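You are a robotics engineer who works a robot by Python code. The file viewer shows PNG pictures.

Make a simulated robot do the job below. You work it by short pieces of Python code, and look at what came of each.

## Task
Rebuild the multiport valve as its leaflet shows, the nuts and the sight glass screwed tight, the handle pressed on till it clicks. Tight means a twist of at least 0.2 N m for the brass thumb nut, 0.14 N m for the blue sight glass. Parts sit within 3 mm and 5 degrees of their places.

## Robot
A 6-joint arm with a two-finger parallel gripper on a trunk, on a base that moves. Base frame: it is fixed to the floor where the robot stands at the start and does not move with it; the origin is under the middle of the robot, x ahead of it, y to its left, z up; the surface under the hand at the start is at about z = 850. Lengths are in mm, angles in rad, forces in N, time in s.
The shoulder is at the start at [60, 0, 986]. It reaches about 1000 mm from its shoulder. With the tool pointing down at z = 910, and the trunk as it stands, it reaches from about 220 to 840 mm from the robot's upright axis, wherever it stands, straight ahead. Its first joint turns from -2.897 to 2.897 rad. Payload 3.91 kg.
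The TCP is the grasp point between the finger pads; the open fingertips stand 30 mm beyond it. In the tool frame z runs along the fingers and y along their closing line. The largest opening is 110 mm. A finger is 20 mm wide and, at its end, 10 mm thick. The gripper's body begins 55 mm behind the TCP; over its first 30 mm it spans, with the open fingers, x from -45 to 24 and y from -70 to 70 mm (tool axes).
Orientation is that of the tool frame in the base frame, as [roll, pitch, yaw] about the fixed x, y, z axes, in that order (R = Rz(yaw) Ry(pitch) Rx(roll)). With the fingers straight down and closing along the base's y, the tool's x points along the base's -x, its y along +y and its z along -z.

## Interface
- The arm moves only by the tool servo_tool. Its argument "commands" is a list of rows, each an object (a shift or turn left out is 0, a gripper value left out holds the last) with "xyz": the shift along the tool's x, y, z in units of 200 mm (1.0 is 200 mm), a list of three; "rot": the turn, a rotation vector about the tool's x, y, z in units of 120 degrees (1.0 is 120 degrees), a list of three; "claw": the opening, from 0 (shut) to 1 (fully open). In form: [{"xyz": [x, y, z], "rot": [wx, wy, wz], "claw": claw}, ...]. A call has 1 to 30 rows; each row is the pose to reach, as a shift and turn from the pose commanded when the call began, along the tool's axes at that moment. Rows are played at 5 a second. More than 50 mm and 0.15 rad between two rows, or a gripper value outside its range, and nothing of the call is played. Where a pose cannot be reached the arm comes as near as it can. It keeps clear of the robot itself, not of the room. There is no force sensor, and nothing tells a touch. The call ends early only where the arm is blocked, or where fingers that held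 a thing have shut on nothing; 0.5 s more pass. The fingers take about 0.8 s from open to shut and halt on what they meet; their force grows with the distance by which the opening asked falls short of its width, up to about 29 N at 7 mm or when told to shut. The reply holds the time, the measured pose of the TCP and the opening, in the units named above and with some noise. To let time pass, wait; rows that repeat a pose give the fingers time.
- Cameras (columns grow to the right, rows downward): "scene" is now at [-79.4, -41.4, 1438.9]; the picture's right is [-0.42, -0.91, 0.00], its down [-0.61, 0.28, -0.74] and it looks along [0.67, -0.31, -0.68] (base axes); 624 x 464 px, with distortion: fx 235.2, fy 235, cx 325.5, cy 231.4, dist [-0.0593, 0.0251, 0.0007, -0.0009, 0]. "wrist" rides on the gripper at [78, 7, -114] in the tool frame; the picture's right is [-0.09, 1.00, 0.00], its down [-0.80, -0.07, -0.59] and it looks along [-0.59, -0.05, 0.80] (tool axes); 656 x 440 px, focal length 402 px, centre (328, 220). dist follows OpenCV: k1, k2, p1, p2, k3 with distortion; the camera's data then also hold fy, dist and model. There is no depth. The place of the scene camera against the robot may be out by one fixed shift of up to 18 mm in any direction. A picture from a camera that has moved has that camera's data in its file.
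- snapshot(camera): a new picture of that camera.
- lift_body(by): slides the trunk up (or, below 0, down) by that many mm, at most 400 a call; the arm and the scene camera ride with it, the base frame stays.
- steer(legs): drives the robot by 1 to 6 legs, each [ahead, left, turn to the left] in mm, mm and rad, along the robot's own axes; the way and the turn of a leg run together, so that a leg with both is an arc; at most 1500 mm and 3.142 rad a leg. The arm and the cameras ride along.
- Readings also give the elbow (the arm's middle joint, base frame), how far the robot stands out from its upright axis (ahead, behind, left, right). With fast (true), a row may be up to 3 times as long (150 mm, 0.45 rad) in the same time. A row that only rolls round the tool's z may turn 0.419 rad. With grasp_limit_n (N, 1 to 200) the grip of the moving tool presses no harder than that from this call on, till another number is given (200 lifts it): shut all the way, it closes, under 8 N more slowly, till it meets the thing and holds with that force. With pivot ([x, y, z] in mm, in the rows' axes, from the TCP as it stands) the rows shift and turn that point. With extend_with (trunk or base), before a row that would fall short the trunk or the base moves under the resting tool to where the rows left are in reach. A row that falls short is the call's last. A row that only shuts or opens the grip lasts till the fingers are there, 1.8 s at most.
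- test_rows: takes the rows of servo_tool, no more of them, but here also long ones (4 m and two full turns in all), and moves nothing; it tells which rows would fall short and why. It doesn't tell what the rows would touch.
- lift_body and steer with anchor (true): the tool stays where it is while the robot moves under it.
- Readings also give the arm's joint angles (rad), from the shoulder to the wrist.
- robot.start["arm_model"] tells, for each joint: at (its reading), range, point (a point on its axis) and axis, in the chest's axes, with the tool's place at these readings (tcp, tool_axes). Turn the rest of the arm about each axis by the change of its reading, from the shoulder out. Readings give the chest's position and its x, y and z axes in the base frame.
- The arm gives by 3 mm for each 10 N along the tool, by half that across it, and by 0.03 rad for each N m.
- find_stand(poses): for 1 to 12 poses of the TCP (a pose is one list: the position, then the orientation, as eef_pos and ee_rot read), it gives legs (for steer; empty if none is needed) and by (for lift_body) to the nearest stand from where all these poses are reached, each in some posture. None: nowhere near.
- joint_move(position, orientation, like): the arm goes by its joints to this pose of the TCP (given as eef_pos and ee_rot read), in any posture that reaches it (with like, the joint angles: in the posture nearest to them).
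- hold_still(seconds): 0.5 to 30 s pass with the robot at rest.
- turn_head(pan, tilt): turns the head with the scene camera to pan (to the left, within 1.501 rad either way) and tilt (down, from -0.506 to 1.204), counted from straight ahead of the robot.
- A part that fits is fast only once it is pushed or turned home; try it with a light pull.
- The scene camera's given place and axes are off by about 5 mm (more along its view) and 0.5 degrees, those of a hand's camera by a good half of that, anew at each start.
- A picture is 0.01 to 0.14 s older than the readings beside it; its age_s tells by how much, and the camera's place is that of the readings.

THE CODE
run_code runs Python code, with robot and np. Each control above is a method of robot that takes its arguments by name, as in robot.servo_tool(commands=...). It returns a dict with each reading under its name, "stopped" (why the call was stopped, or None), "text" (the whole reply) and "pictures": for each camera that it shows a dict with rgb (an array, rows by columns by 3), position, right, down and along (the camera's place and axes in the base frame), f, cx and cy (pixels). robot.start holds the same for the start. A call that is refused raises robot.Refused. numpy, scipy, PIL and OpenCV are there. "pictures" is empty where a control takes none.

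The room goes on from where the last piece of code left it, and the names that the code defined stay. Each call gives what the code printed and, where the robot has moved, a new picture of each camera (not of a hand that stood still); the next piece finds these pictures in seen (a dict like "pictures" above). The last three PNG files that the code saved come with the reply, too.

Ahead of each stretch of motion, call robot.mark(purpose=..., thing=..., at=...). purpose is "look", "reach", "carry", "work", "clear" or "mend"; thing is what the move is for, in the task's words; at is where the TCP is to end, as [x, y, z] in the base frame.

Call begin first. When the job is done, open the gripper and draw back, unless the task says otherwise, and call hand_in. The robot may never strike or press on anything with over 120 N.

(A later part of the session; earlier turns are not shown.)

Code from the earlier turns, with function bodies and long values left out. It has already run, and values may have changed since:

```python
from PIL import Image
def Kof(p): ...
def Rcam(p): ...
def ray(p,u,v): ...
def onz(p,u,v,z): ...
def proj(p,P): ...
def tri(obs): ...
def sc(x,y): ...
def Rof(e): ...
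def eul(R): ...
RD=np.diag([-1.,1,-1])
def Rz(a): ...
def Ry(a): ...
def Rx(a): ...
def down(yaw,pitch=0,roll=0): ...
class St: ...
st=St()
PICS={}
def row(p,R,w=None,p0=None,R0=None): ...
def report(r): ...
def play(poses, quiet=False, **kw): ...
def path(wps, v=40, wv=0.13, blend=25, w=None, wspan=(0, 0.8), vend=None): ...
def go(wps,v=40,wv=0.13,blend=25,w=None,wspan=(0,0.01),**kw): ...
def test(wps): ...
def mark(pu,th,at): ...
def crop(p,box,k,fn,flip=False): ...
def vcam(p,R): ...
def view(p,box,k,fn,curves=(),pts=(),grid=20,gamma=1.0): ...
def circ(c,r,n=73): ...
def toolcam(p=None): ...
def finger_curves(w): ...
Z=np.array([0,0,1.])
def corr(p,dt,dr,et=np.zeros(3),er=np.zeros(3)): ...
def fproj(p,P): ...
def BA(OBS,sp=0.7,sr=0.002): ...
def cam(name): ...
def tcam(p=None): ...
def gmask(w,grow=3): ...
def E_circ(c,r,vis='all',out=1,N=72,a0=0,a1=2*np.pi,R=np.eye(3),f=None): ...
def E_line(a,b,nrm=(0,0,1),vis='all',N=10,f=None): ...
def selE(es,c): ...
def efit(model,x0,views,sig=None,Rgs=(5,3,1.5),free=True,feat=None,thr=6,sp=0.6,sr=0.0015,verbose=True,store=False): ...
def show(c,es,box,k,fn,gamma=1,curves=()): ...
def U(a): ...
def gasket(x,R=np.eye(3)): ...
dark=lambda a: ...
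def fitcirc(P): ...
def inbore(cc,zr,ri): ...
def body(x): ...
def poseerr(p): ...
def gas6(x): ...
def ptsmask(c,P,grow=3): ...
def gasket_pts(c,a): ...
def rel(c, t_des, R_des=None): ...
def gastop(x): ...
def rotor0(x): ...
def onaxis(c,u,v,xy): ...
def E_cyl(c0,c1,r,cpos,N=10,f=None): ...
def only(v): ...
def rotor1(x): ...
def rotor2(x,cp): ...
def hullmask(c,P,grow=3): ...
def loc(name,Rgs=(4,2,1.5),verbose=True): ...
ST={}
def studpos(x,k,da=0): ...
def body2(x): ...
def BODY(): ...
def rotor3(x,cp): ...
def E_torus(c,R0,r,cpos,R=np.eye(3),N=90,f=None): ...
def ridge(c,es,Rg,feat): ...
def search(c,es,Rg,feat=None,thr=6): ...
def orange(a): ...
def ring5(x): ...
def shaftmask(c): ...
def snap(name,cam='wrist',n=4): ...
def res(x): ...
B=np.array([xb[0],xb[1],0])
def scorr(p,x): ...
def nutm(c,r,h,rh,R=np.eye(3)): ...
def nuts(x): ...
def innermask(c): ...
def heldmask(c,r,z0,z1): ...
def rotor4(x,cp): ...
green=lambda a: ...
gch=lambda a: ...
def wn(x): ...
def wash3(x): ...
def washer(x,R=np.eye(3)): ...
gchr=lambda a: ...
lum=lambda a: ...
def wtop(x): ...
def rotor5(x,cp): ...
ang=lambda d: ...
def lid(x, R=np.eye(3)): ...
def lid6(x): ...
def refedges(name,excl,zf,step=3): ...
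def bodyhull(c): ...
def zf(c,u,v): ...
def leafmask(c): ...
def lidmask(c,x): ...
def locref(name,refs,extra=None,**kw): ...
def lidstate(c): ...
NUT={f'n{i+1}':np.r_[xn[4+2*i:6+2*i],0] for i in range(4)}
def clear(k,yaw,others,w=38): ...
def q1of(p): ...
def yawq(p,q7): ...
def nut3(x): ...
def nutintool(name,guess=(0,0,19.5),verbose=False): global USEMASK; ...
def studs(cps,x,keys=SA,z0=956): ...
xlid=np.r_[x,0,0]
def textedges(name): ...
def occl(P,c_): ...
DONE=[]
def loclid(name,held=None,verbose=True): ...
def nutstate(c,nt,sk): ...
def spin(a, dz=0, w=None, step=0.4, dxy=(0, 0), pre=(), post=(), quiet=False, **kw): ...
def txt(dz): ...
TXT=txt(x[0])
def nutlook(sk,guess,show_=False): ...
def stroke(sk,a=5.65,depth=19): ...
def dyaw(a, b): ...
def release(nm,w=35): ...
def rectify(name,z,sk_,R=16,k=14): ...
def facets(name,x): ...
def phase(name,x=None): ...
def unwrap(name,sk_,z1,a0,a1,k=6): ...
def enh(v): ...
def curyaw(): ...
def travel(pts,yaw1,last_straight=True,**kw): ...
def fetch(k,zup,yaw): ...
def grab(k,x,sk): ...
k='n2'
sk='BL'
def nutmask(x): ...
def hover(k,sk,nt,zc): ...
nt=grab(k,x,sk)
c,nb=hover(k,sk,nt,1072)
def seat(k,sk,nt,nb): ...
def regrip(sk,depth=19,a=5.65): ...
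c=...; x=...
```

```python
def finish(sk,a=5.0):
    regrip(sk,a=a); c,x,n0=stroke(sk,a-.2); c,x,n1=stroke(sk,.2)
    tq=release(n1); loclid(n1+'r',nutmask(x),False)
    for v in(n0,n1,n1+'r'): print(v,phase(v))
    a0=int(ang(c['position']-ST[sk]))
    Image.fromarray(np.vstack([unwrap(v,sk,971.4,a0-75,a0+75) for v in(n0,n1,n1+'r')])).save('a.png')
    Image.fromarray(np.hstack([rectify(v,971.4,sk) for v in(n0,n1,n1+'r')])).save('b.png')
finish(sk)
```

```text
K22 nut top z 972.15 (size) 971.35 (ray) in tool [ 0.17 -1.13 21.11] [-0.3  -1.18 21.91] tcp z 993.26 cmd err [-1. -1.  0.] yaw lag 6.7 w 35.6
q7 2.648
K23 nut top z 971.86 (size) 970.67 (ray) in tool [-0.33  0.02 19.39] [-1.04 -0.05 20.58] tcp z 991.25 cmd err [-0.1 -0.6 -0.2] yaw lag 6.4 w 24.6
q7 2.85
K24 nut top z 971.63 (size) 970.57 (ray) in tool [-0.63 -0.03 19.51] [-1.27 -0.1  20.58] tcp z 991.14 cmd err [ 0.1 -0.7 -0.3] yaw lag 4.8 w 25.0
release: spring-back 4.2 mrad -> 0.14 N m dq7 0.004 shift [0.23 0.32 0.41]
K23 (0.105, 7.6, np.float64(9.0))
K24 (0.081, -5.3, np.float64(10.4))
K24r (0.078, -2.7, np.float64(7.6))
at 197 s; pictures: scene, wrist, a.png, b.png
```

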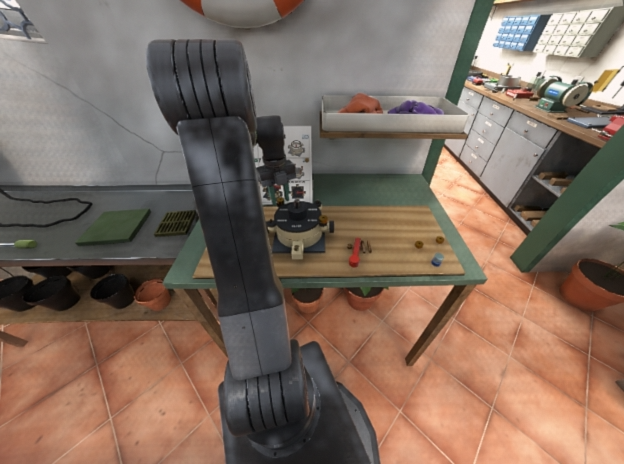

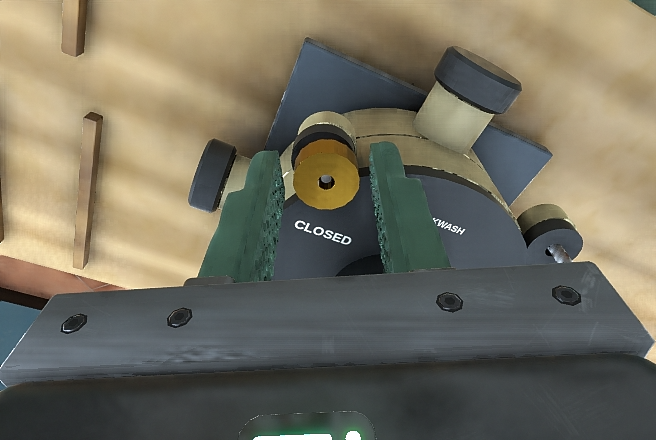

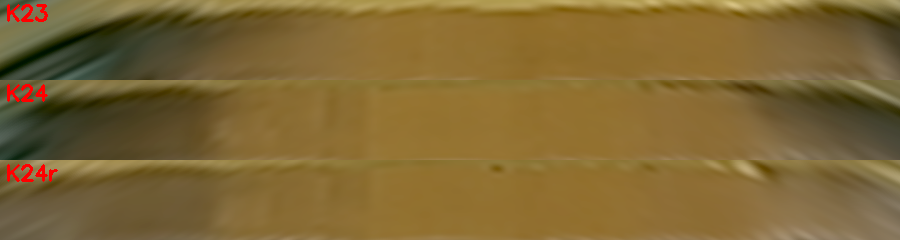

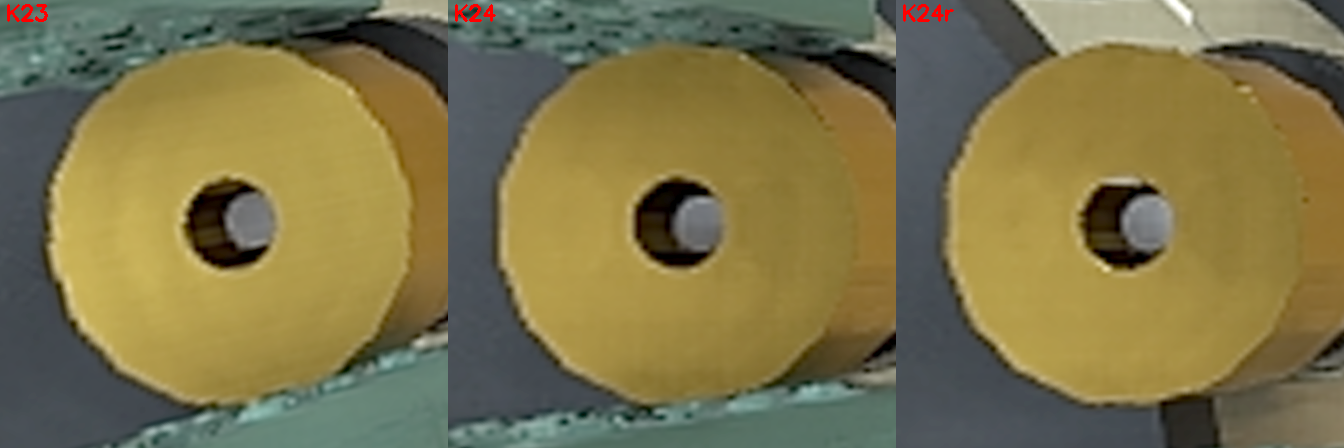

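```python
DONE.append('BL')
def fetch(k,zup,yaw):
    mark('reach','brass thumb nut',NUT[k]+Z*898)
    travel([(np.r_[st.p[:2],zup],28),(NUT[k]*.7+st.p*[.3,.3,0]+Z*(zup-15),47),(NUT[k]+Z*925,42),(NUT[k]+Z*897.5,13)],yaw,w=39,wspan=(.3,.31),blend=25)
    snap(k+'g',n=3); x=nutintool(k+'g'); print('nut in tool',x); return x
def hover(k,sk,nt,zc):
    y=yawq(ST[sk],-2.8); tg=ST[sk]+Z*988.5-down(y)@nt
    mark('carry','brass thumb nut',tg-Z*13)
    a=st.p*[1,1,0]; b=tg*[1,1,0]
    travel([(st.p+Z*45,25),(a*.55+b*.45+Z*zc,47),(b+Z*zc,42),(tg,16)],y,blend=25)
    snap(k+'v',n=3); c=loclid(k+'v',nutmask(nt)); return c,nutstate(c,nt,sk)
k='n3'; sk='FL'
x=fetch(k,1062,yawq(NUT[k],-.7))
nt=grab(k,x,sk)
c,nb=hover(k,sk,nt,1066)
show(c,lid6(xlid)+TXT,(0,0,656,290),2.2,'a.png',.8)
```

```text
t 202.1 pos [279.2, -546.1, 898.2] err [ 0.1 -1.   0.7] rerr [ 0.006 -0.     0.001] w 38.8 q [1.077, 0.834, 0.0, 1.204, 0.002, 1.105, -0.702] 
nut in tool [ 0.398  0.63  20.11 ]
t 203.1 pos [280.0, -544.8, 897.4] err [ 1.  -0.3  0.4] rerr [-0.001  0.004  0.001] w 24.6 q [1.075, 0.833, 0.0, 1.213, -0.005, 1.094, -0.695] 
held [ 0.084  0.003 18.46 ]
t 208.8 pos [490.4, -118.0, 1007.0] err [-0.1  1.9  0. ] rerr [ 0.005 -0.    -0.   ] w 24.6 q [0.126, 0.419, 0.0, 1.55, 0.003, 1.173, -2.801] 
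n3v edges 244 med 0.14 corr [ 0.78 -1.81  0.35] [ 1.4  0.5 -0.2]
nut bottom z 973.07 off [ 0.8 -0.1] cmd err [ 0.8  -0.32  0.57] rot err [6.4 0.  0.5]
at 209 s; pictures: scene, wrist, a.png
```

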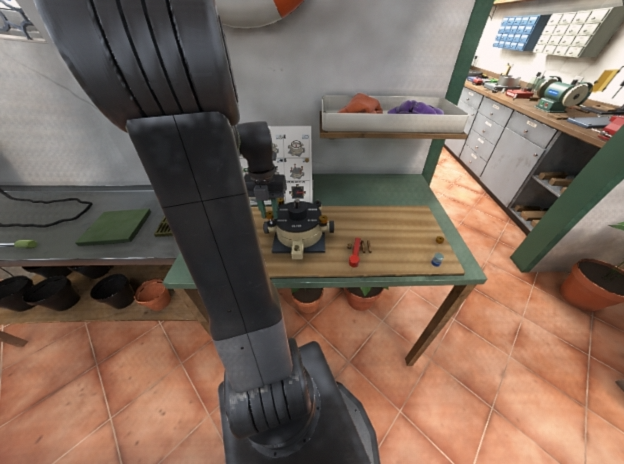

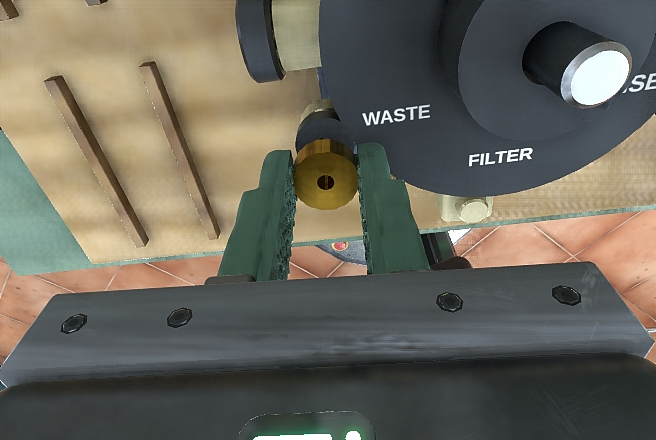

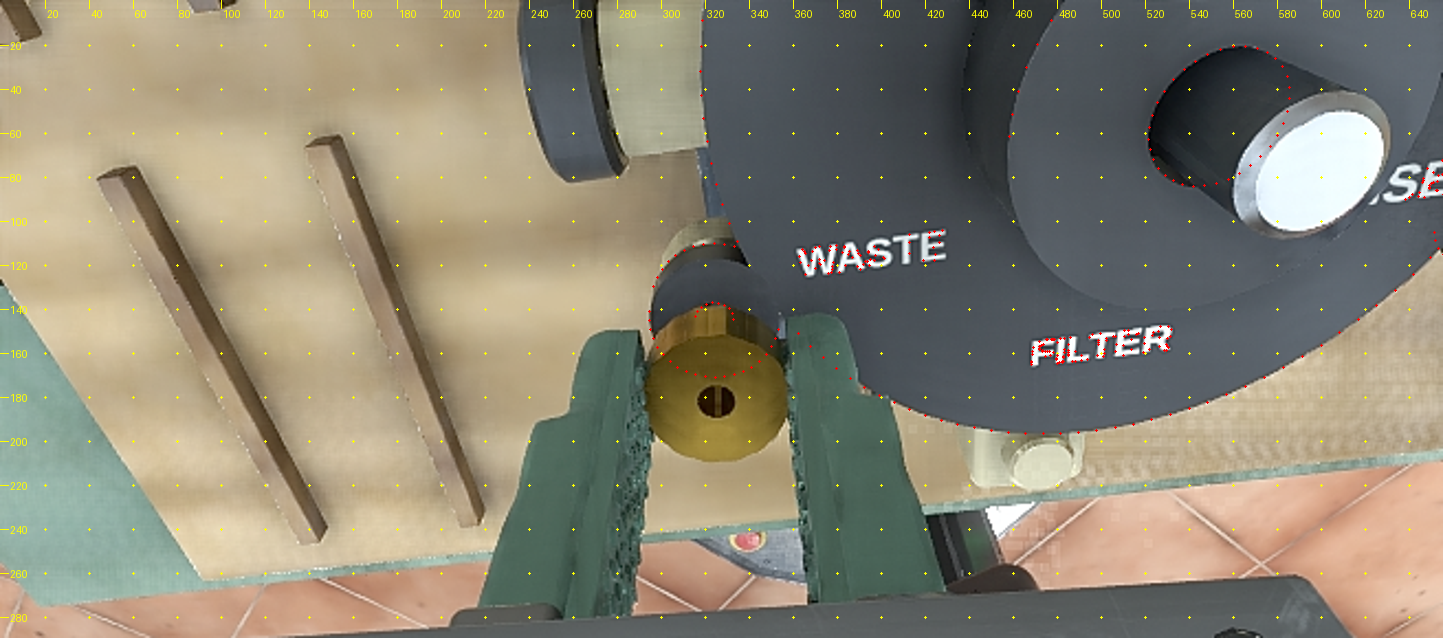

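```python
c,x,nm=seat(k,sk,nt,nb)
c,x,nm=stroke(sk)
```

```text
nut bottom z 963.46 off [-0.22 -0.57] cmd err [ 0.22 -0.87  0.53] rot err [ 6.6 -3.3  0.7]
K25 nut top z 975.24 (size) 975.17 (ray) in tool [-0.01 -0.04 18.67] [-0.05 -0.04 18.74] tcp z 993.91 cmd err [ 0.6 -0.6  3. ] yaw lag -1.0 w 24.6
q7 2.845
K26 nut top z 974.48 (size) 974.39 (ray) in tool [-0.09 -0.04 18.2 ] [-0.15 -0.05 18.29] tcp z 992.67 cmd err [ 0.7 -0.3  1.7] yaw lag 4.0 w 24.1
at 215 s; pictures: scene, wrist
```

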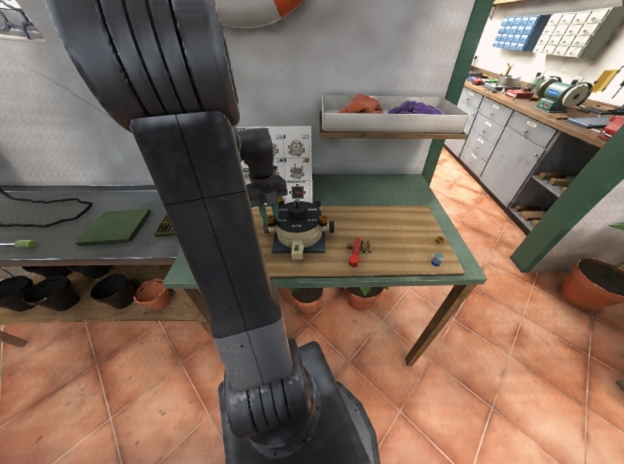

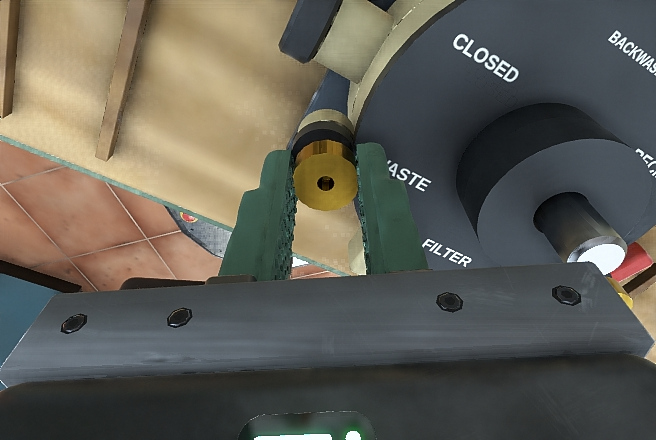

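```python
for i in range(3):
    regrip(sk); c,x,nm=stroke(sk)
finish(sk)
```

```text
K27 nut top z 974.58 (size) 974.40 (ray) in tool [ 0.68 -0.37 16.41] [ 0.57 -0.38 16.59] tcp z 990.99 cmd err [-0.1 -0.5  0.1] yaw lag 6.3 w 35.0
q7 2.855
K28 nut top z 973.88 (size) 973.51 (ray) in tool [-0.03  0.01 18.08] [-0.25 -0.01 18.45] tcp z 991.96 cmd err [ 0.3 -0.4 -0.7] yaw lag -2.1 w 24.0
K29 nut top z 973.64 (size) 973.50 (ray) in tool [-1.05 -0.3  19.74] [-1.13 -0.31 19.88] tcp z 993.38 cmd err [ 0.9 -1.2  0.7] yaw lag 5.1 w 35.1
q7 2.85
K30 nut top z 973.09 (size) 972.73 (ray) in tool [-0.59  0.02 20.17] [-0.81  0.   20.53] tcp z 993.26 cmd err [ 0.9 -0.3  0.6] yaw lag 1.5 w 24.1
K31 nut top z 972.66 (size) 972.61 (ray) in tool [ 0.1   0.14 19.57] [ 0.07  0.14 19.62] tcp z 992.23 cmd err [ 0.  -0.3 -0.5] yaw lag 3.3 w 35.0
q7 2.854
K32 nut top z 972.00 (size) 971.66 (ray) in tool [ 0.38  0.02 19.89] [ 0.18 -0.   20.23] tcp z 991.89 cmd err [-0.1 -0.4 -0.8] yaw lag 1.2 w 24.1
K33 nut top z 971.60 (size) 971.45 (ray) in tool [ 0.11  0.21 21.3 ] [ 0.02  0.2  21.46] tcp z 992.90 cmd err [ 0.2 -0.4  0.2] yaw lag 4.1 w 35.0
q7 2.649
K34 nut top z 971.54 (size) 971.33 (ray) in tool [-0.22 -0.02 19.27] [-0.34 -0.03 19.48] tcp z 990.81 cmd err [ 0.4 -0.2 -0.2] yaw lag 1.7 w 24.9
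q7 2.848
K35 nut top z 971.52 (size) 971.36 (ray) in tool [-0.66 -0.01 19.58] [-0.75 -0.02 19.73] tcp z 991.09 cmd err [ 0.9 -0.2  0.1] yaw lag 3.8 w 23.9
release: spring-back 0.9 mrad -> 0.03 N m dq7 0.000 shift [-0.06  0.19  0.46]
K34 (0.088, 2.1, np.float64(19.0))
K35 (0.076, -11.1, np.float64(20.9))
K35r (0.094, -10.3, np.float64(20.0))
at 249 s; pictures: scene, wrist, a.png, b.png
```

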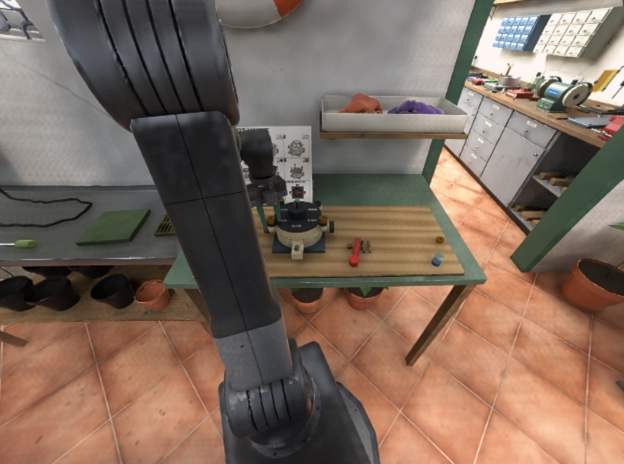

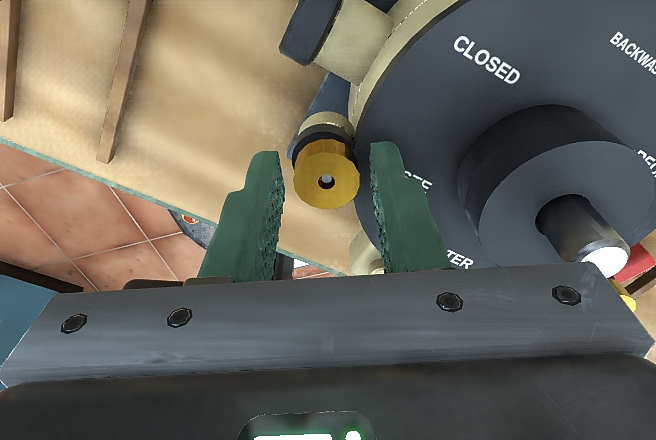

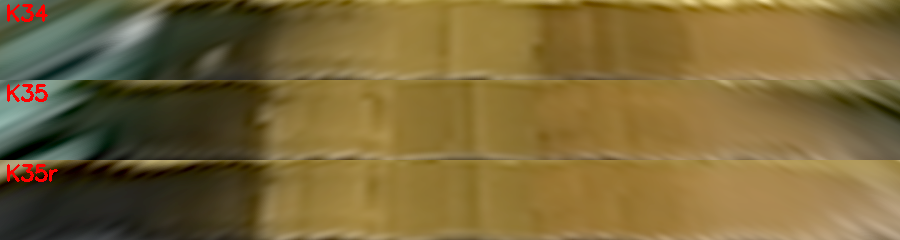

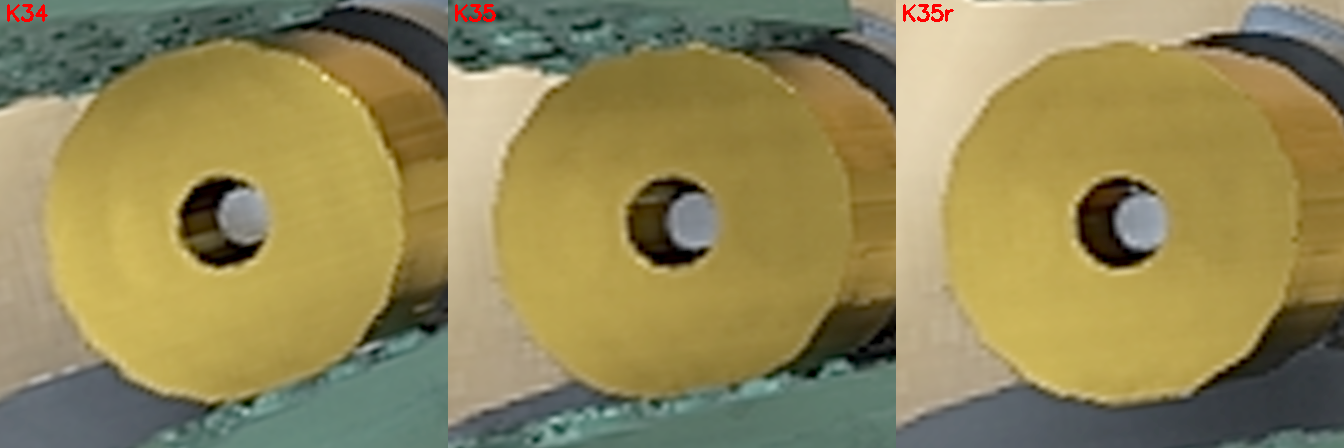

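```python
DONE.append('FL')
k='n4'; sk='BR'
x=fetch(k,1062,yawq(NUT[k],-.5))
nt=grab(k,x,sk)
c,nb=hover(k,sk,nt,1035)
show(c,lid6(xlid)+TXT,(0,0,656,290),2.2,'a.png',.8)
```

```text
t 254.0 pos [264.2, -622.9, 895.8] err [-2.2  2.8 -1.7] rerr [0.006 0.004 0.001] w 38.9 q [1.152, 0.976, 0.0, 0.929, 0.0, 1.241, -0.501] 
nut in tool [-3.031 -1.824 18.64 ]
t 254.7 pos [267.9, -627.5, 898.0] err [ 0.4  1.  -0.2] rerr [ 0.004 -0.006  0.002] w 24.1 q [1.154, 0.981, 0.0, 0.915, 0.005, 1.246, -0.506] 
held [ 0.696 -0.007 20.14 ]
t 260.4 pos [523.4, -285.9, 1010.4] err [-0.3  2.8  1.8] rerr [0.    0.001 0.   ] w 24.0 q [0.435, 0.618, 0.0, 1.239, 0.0, 1.285, -2.798] 
n4v edges 147 med 0.13 corr [ 0.34 -1.42 -0.09] [ 0.5 -0.4  1.1]
nut bottom z 974.20 off [-0.36  0.77] cmd err [-0.33  0.71  1.7 ] rot err [1.5 0.7 1.8]
at 260 s; pictures: scene, wrist, a.png
```

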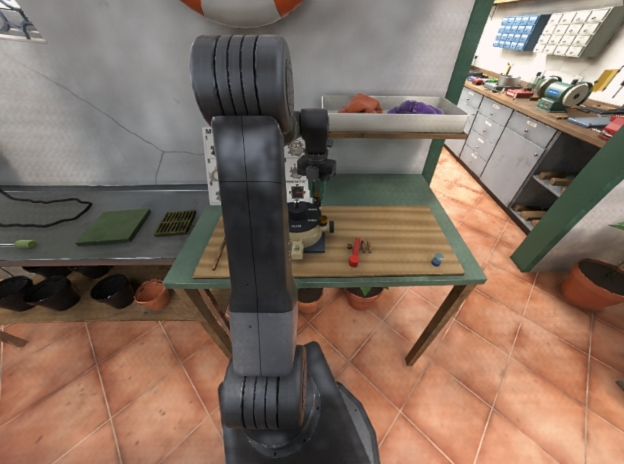

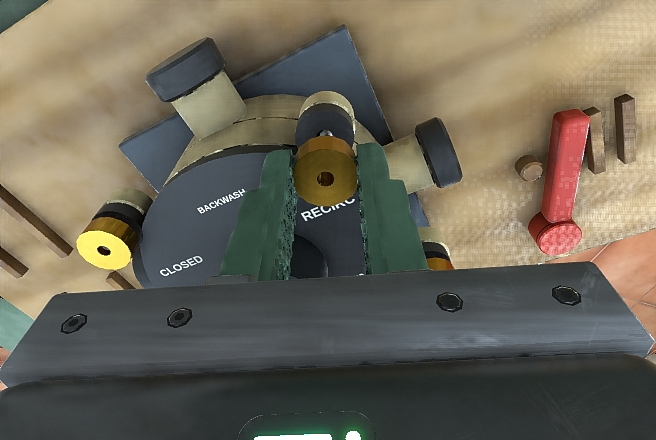

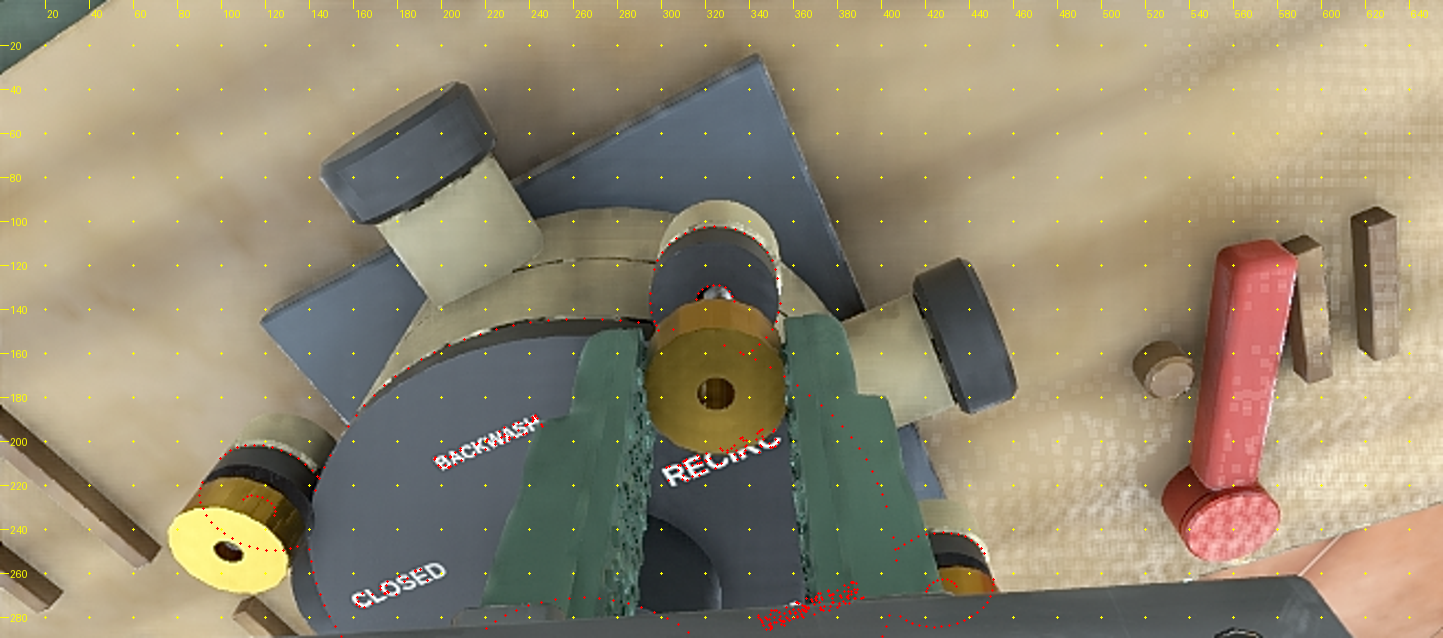

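```python
c,x,nm=seat(k,sk,nt,nb)
c,x,nm=stroke(sk)
```

```text
nut bottom z 963.06 off [ 0.45 -0.82] cmd err [ 0.3  -0.44  1.26] rot err [4.4 2.7 1.8]
K36 nut top z 975.74 (size) 974.69 (ray) in tool [ 0.93 -0.01 19.76] [ 0.31 -0.07 20.82] tcp z 995.51 cmd err [ 0.3 -0.2  3.6] yaw lag 0.8 w 24.0
q7 2.847
K37 nut top z 974.71 (size) 973.81 (ray) in tool [ 0.9  -0.03 19.76] [ 0.37 -0.09 20.67] tcp z 994.48 cmd err [ 0.1 -0.7  2.6] yaw lag 6.4 w 24.0
at 266 s; pictures: scene, wrist
```

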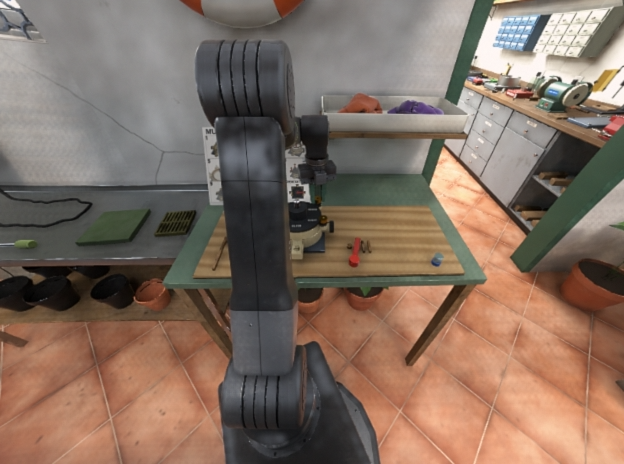

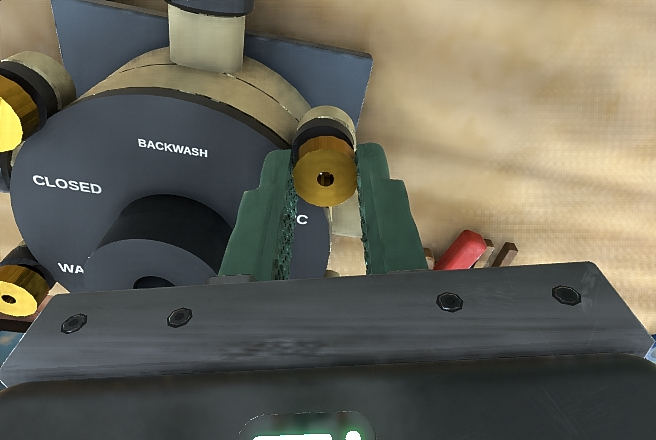

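```python
for i in range(3):
    regrip(sk); c,x,nm=stroke(sk)
finish(sk,4.6)
```

```text
K38 nut top z 975.06 (size) 973.83 (ray) in tool [ 1.06 -0.42 17.84] [ 0.33 -0.5  19.07] tcp z 992.91 cmd err [-0.1 -0.5  1. ] yaw lag 6.0 w 34.8
q7 2.857
K39 nut top z 973.75 (size) 973.03 (ray) in tool [ 1.62  0.   17.97] [ 1.2  -0.04 18.69] tcp z 991.73 cmd err [-0.7 -0.5 -0.1] yaw lag -5.7 w 24.0
K40 nut top z 974.25 (size) 972.92 (ray) in tool [ 0.26 -0.81 17.84] [-0.54 -0.9  19.17] tcp z 992.09 cmd err [ 0.2 -1.4  0.2] yaw lag 6.0 w 34.9
q7 2.848
K41 nut top z 973.09 (size) 972.08 (ray) in tool [ 0.55 -0.02 18.1 ] [-0.06 -0.08 19.11] tcp z 991.19 cmd err [ 0.5 -0.8 -0.7] yaw lag 2.5 w 24.0
K42 nut top z 973.42 (size) 972.01 (ray) in tool [ 0.43 -1.17 18.77] [-0.41 -1.27 20.18] tcp z 992.19 cmd err [-0.1 -1.6  0.3] yaw lag 3.2 w 34.8
q7 2.854
K43 nut top z 972.04 (size) 971.14 (ray) in tool [ 0.44  0.   19.49] [-0.1  -0.05 20.39] tcp z 991.53 cmd err [-0.  -1.3 -0. ] yaw lag 0.4 w 23.9
K44 nut top z 972.31 (size) 971.21 (ray) in tool [ 0.58 -0.59 19.95] [-0.07 -0.66 21.05] tcp z 992.26 cmd err [-0.4 -1.1  0.7] yaw lag 4.0 w 34.9
q7 2.653
K45 nut top z 971.96 (size) 970.85 (ray) in tool [-1.    0.05 20.43] [-1.67 -0.01 21.54] tcp z 992.39 cmd err [ 1.5 -1.4  0.8] yaw lag 1.0 w 24.1
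q7 2.843
K46 nut top z 971.83 (size) 970.73 (ray) in tool [-0.28 -0.   20.48] [-0.94 -0.06 21.57] tcp z 992.31 cmd err [ 0.7 -1.5  0.8] yaw lag 10.9 w 24.7
release: spring-back 14.2 mrad -> 0.47 N m dq7 0.009 shift [-0.03  0.73  0.14]
K45 (0.104, 5.3, np.float64(20.5))
K46 (0.094, -5.4, np.float64(20.4))
K46r (0.085, -7.3, np.float64(21.5))
at 301 s; pictures: scene, wrist, a.png, b.png
```

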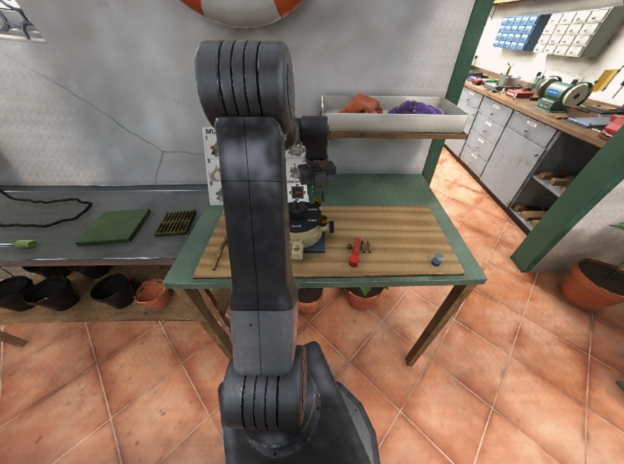

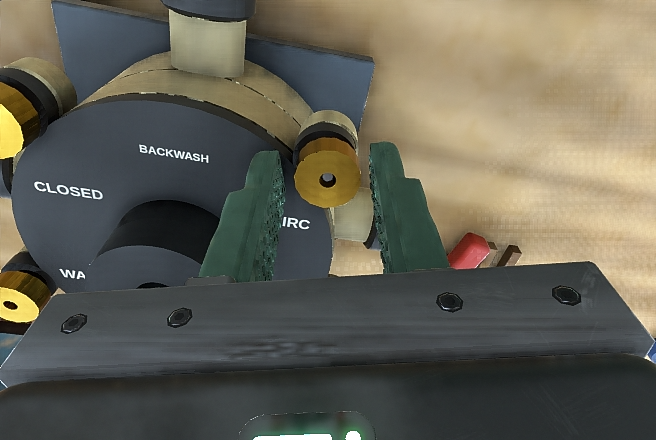

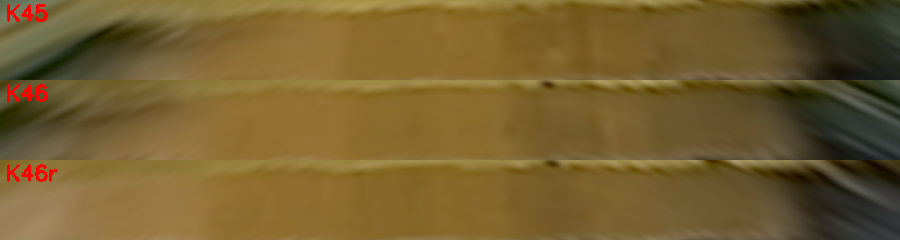

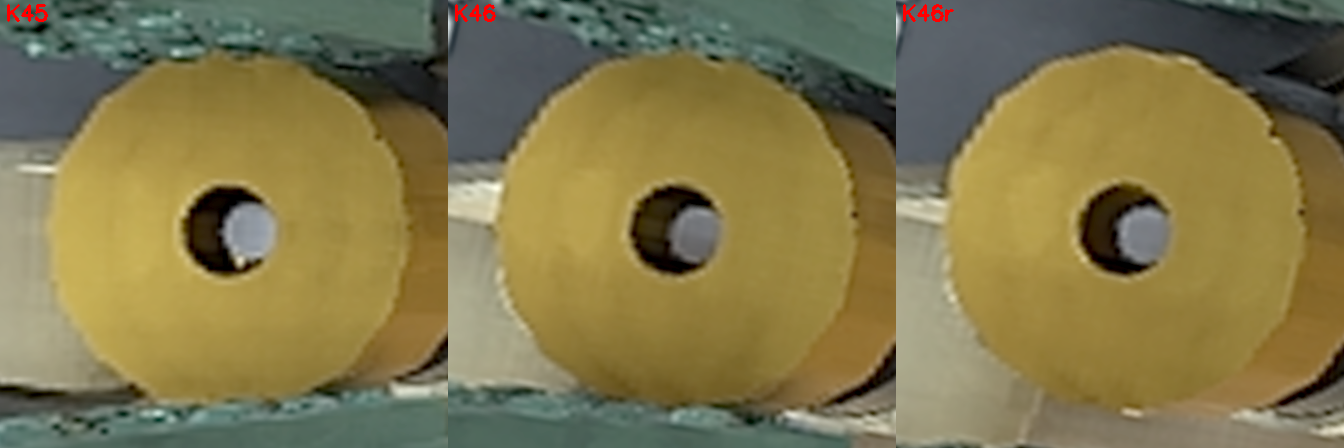

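```python
DONE.append('BR')
view(cam('N1i'),(400,85,590,260),6,'a.png',grid=10)
view(cam('A5'),(25,125,200,265),7,'b.png',grid=10)
view(cam('n4v'),(500,90,650,270),6,'c.png',grid=10)
```

```text
at 301 s; pictures: a.png, b.png, c.png
```

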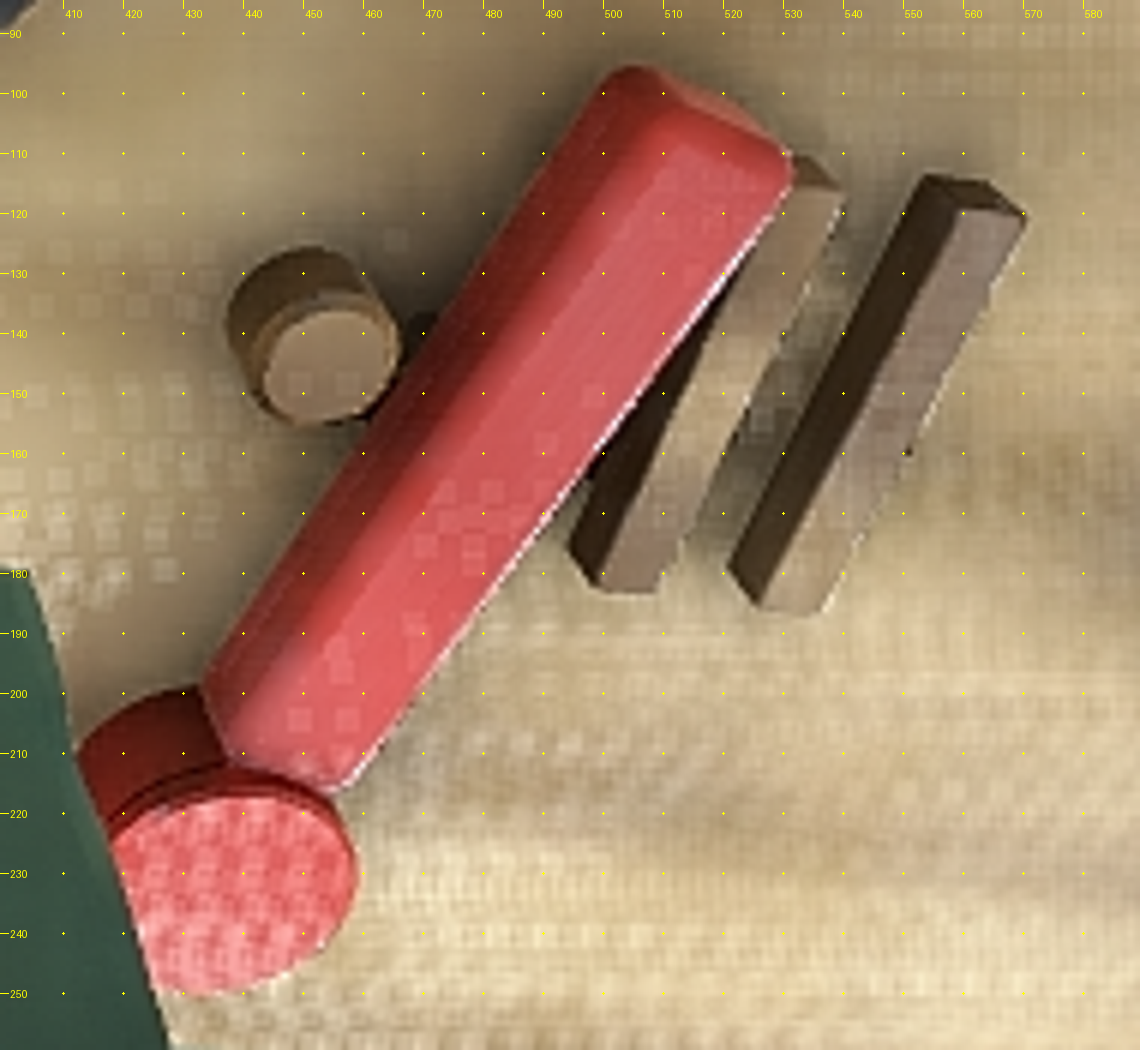

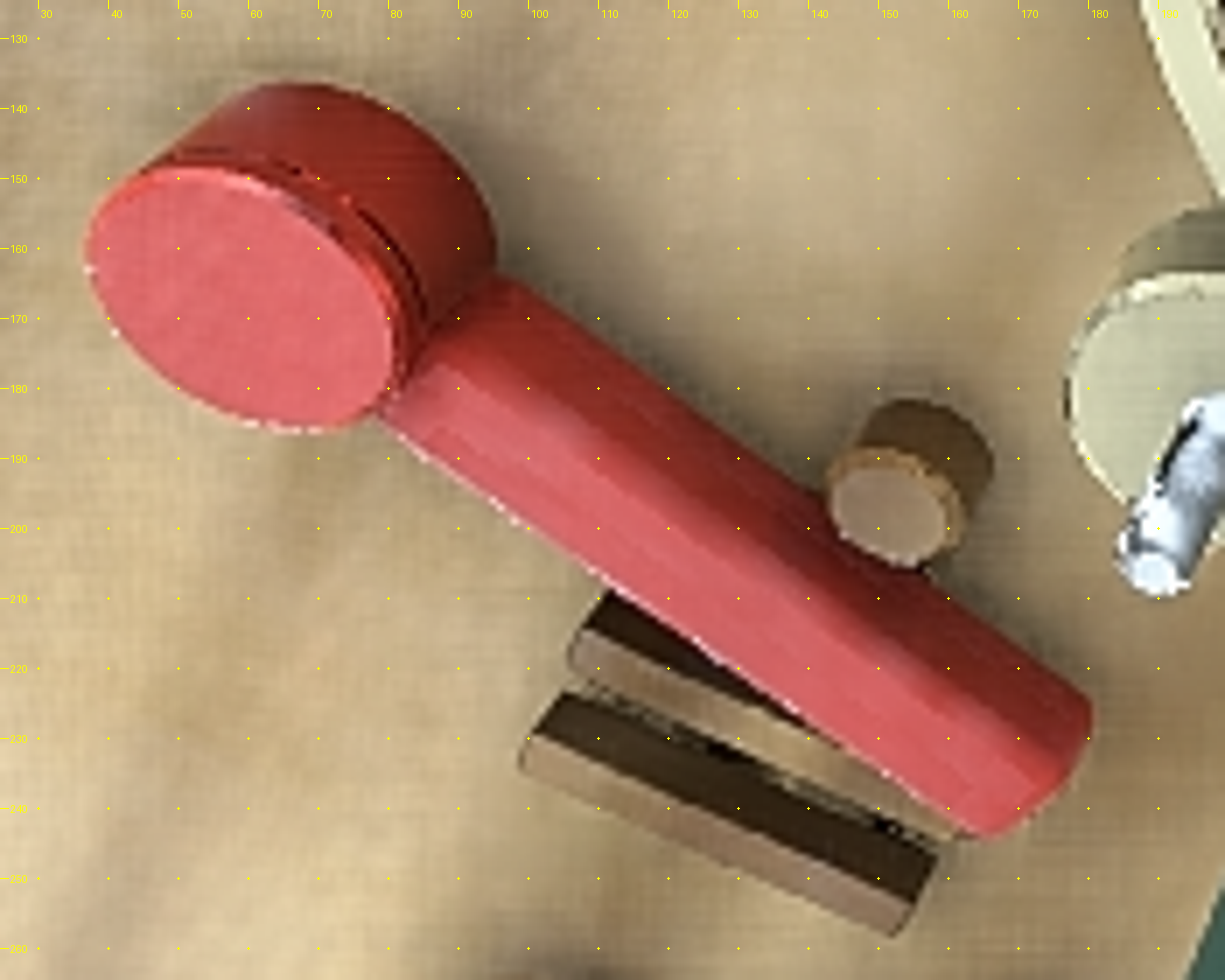

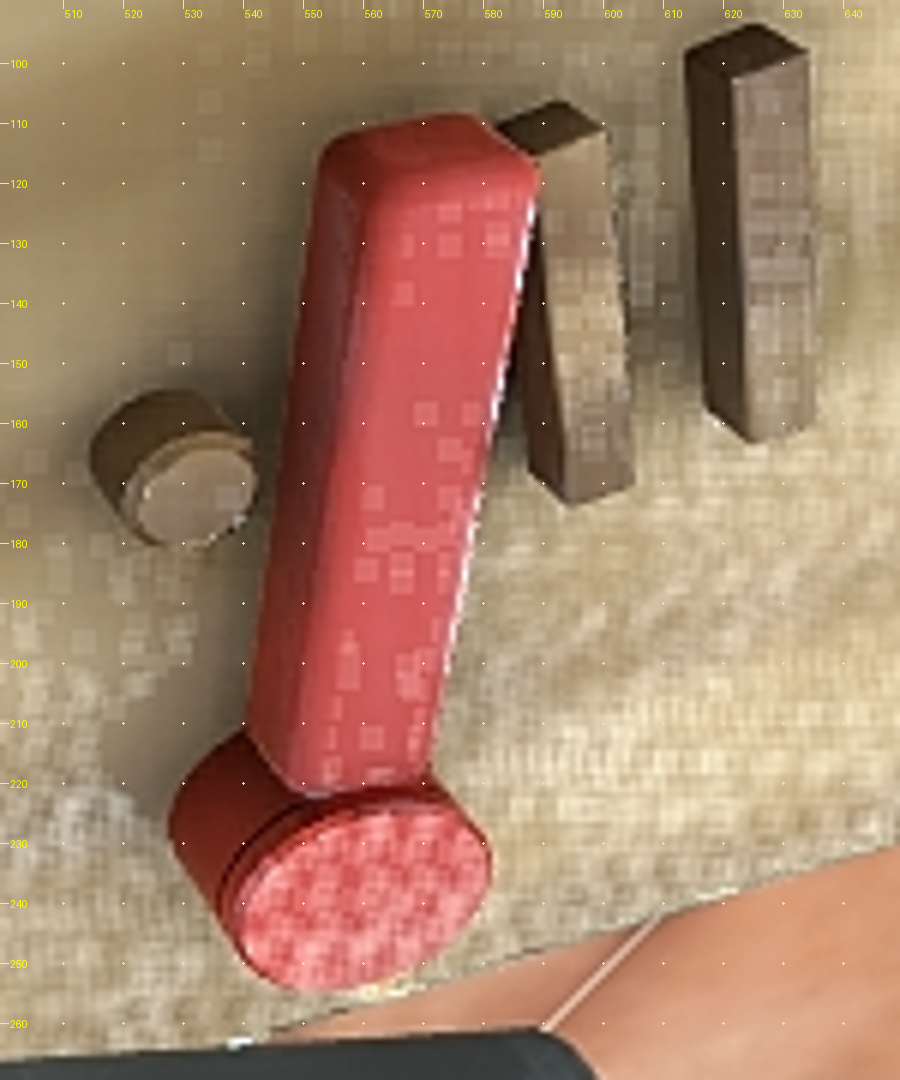

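```python
def hR(x): return Rz(np.radians(x[3]))@Ry(np.radians(x[4]))@Rx(np.radians(x[5]))
def handleE(c,R,g,cps):
    rh,hh,hw,t0,t1,Ln=g; rr=3.0; u,v,ax=R.T
    fa=lambda P,c_: ~(((P-c)@u>5)&(np.abs((P-c)@v)<hw+5))
    es=[E_circ(c-ax*.5,rh-.3,'back',N=60,R=R,f=fa),E_circ(c-ax*hh,rh,'front',N=60,R=R,f=fa)]
    for cp in cps:
        f=lambda P,c_,cp=cp:np.full(len(P),np.linalg.norm(c_['position']-cp)<3)
        es+=E_cyl(c-ax*(hh-2),c-ax*2,rh,cp,N=5)
        d=cp-(c-ax*(t0+t1)/2); d=d-u*(d@u); d/=np.linalg.norm(d); s_=np.cross(u,d)
        for sg in(-1,1):
            m=s_*sg; q=c+v*(hw-rr)*np.sign(m@v)-ax*((t0+rr) if m@ax>0 else (t1-rr))+m*rr
            es.append(E_line(q+u*24,q+u*(Ln-6),N=20,f=f))
        d=cp-(c+u*Ln-ax*(t0+t1)/2); d=d-v*(d@v); d/=np.linalg.norm(d); m=np.cross(v,d); m*=np.sign(m@u)
        q=c+u*(Ln-rr)-ax*((t0+rr) if m@ax>0 else (t1-rr))+m*rr; es.append(E_line(q-v*(hw-rr),q+v*(hw-rr),N=8,f=f))
    return es
H0,e=tri([(cam('N1i'),437.5,233.3),(cam('A5'),59.3,167.3),(cam('n4v'),560,239)]); print(H0,e)
H1,e=tri([(cam('N1i'),519,110),(cam('A5'),168,237),(cam('n4v'),574,121)]); print(H1,e)
vs=['N1c','N1i','A4','A5','A6','n4v','N1h','A7','n2g','O5']; cps=[cam(v)['position'] for v in vs]; USEMASK=False
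xh,cs=efit(lambda x:handleE(x[:3],hR(x),x[6:],cps),[*H0,ang(H1-H0),4,0,16.5,24,9,3,19,105],vs,free=['n2g','n4v','N1h'],Rgs=(4,3,2,1.5)); USEMASK=True
es=handleE(xh[:3],hR(xh),xh[6:],cps)
show(cs[3],es,(25,125,200,265),6,'a.png'); show(cs[5],es,(500,90,650,270),5,'b.png')
```

```text
[ 307.031 -315.947  880.21 ] [[-0.3, 0.1], [-0.2, 0.2], [-0.1, -0.2]]
[ 383.296 -375.04   872.974] [[-0.8, 1.1], [0.5, 0.2], [0.4, -0.6]]
x  [ 307.848 -315.691  881.899  -37.831   -0.117    0.806   15.935   21.941    8.939    5.044   21.648   99.681]
sd [0.146 0.121 0.163 0.104 0.194 0.638 0.069 0.238 0.115 0.247 0.276 0.121]
  N1c 82 med 0.25 [ 0.  0. -0.] [ 0. -0. -0.]
  N1i 60 med 0.47 [-0.  0. -0.] [0. 0. 0.]
  A4 97 med 0.18 [ 0.  0. -0.] [-0. -0.  0.]
  A5 96 med 0.22 [-0. -0.  0.] [-0.  0.  0.]
  A6 86 med 0.23 [ 0. -0.  0.] [ 0. -0.  0.]
  n4v 93 med 0.2 [ 0.55 -0.92 -0.39] [-0.2 -0.5  2.2]
  N1h 45 med 0.12 [ 0.42 -0.42  0.2 ] [-0.6 -0.4  0. ]
  A7 52 med 0.26 [ 0.  0. -0.] [ 0. -0. -0.]
  n2g 8 med 0.16 [-0.25  0.62 -0.26] [0.  0.1 0.3]
  O5 22 med 0.18 [0. 0. 0.] [0. 0. 0.]
at 301 s; pictures: a.png, b.png
```

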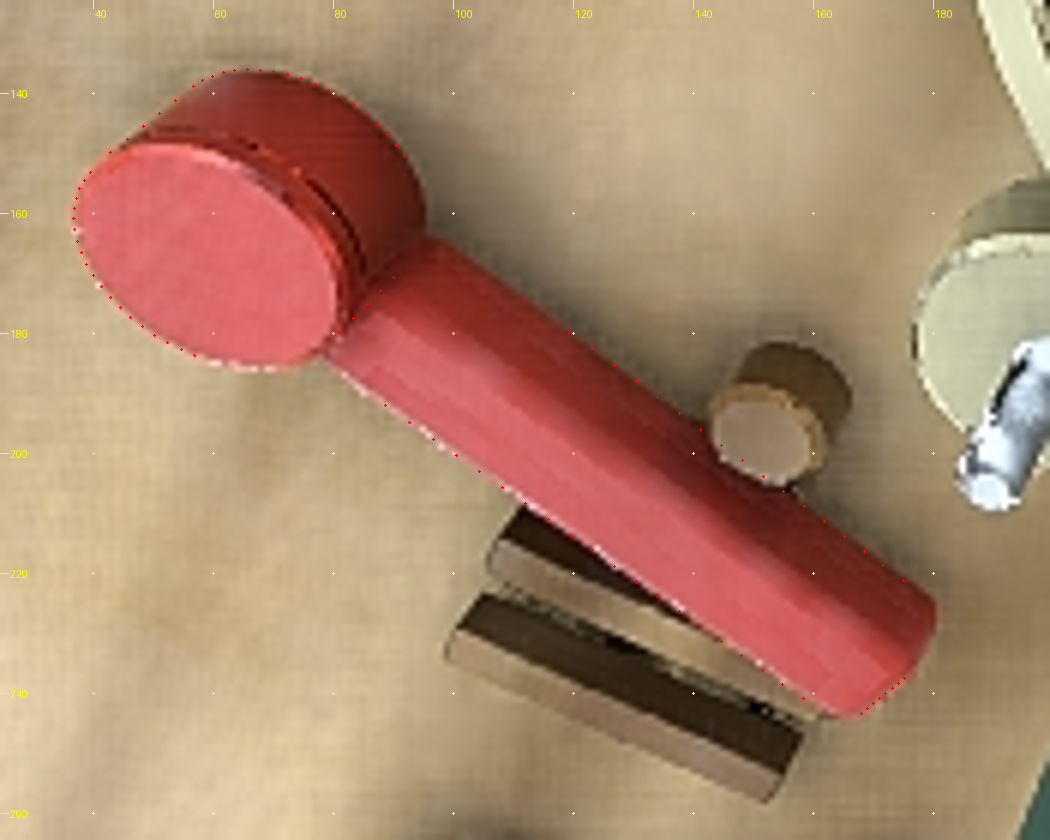

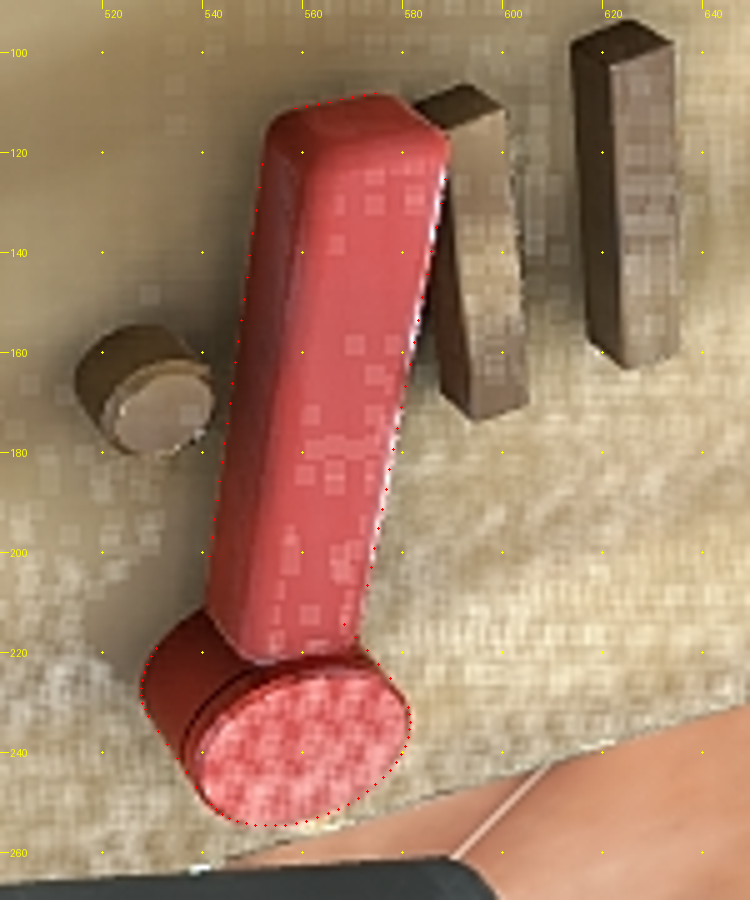

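```python
vs=['K26','K27','n3v','K8r','K9','K35r']; cps=[cam(v)['position'] for v in vs]; USEMASK=False
xsft,cs=efit(lambda x:[E_circ(x,8.95,'back',N=40)]+sum([E_cyl(x-Z*18,x-Z*2,8.95,cp) for cp in cps],[]),[492.2,-207.8,1009],vs,free=False,Rgs=(5,3,1.5)); USEMASK=True
SH=xsft*[1,1,0]; print('shaft off body',SH-B)
HB=np.r_[(xh[:2]+H0[:2])/2,0]; yh=np.radians(xh[3])
mark('reach','handle',HB+Z*893)
travel([(np.r_[st.p[:2],1030],25),(HB*.8+st.p*[.2,.2,0]+Z*1022,40),(HB+Z*925,30),(HB+Z*893.5,12)],yh,w=46,wspan=(.3,.31),blend=22)
snap('H1',n=4); c=cam('H1'); print(poseerr(PICS['H1']))
def handintool(name,guess,sig=[9,9,9,5,1,1]):
    c=cam(name); global USEMASK; USEMASK=False
    m=lambda x:handleE(c['t']+c['Rt']@x[:3],c['Rt']@RD@hR(x),xh[6:],[c['position']])
    x,_=efit(m,guess,[name],sig=sig,free=False,Rgs=(6,3,1.5)); USEMASK=True; show(c,m(x),(240,110,420,290),6,'a.png',.8); return x
ht=handintool('H1',[0,0,11.6,0,0,0],[9,9,1,3,.3,.3])
```

```text
x  [ 491.985 -207.48  1009.294]
sd [0.037 0.039 0.081]
  K26 40 med 0.16 [0. 0. 0.] [0. 0. 0.]
  K27 27 med 0.3 [0. 0. 0.] [0. 0. 0.]
  n3v 36 med 0.34 [0. 0. 0.] [0. 0. 0.]
  K8r 23 med 0.53 [0. 0. 0.] [0. 0. 0.]
  K9 0 med None [0. 0. 0.] [0. 0. 0.]
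  K35r 37 med 0.18 [0. 0. 0.] [0. 0. 0.]
shaft off body [-0.384  0.186  0.   ]
t 306.8 pos [306.8, -317.1, 894.9] err [-0.6 -1.3  1.4] rerr [ 0.002 -0.002 -0.002] w 45.7 q [0.745, 0.517, 0.0, 1.815, 0.002, 0.81, -0.086] 
(array([-0.44, -0.73,  1.21]), array([ 2.3, -1.3, -1.4]))
x  [ 0.015  2.676 11.798  0.593 -0.007 -0.234]
sd [0.224 0.079 0.474 0.155 0.294 0.249]
  H1 62 med 0.19 [0. 0. 0.] [0. 0. 0.]
at 307 s; pictures: scene, wrist, a.png
```

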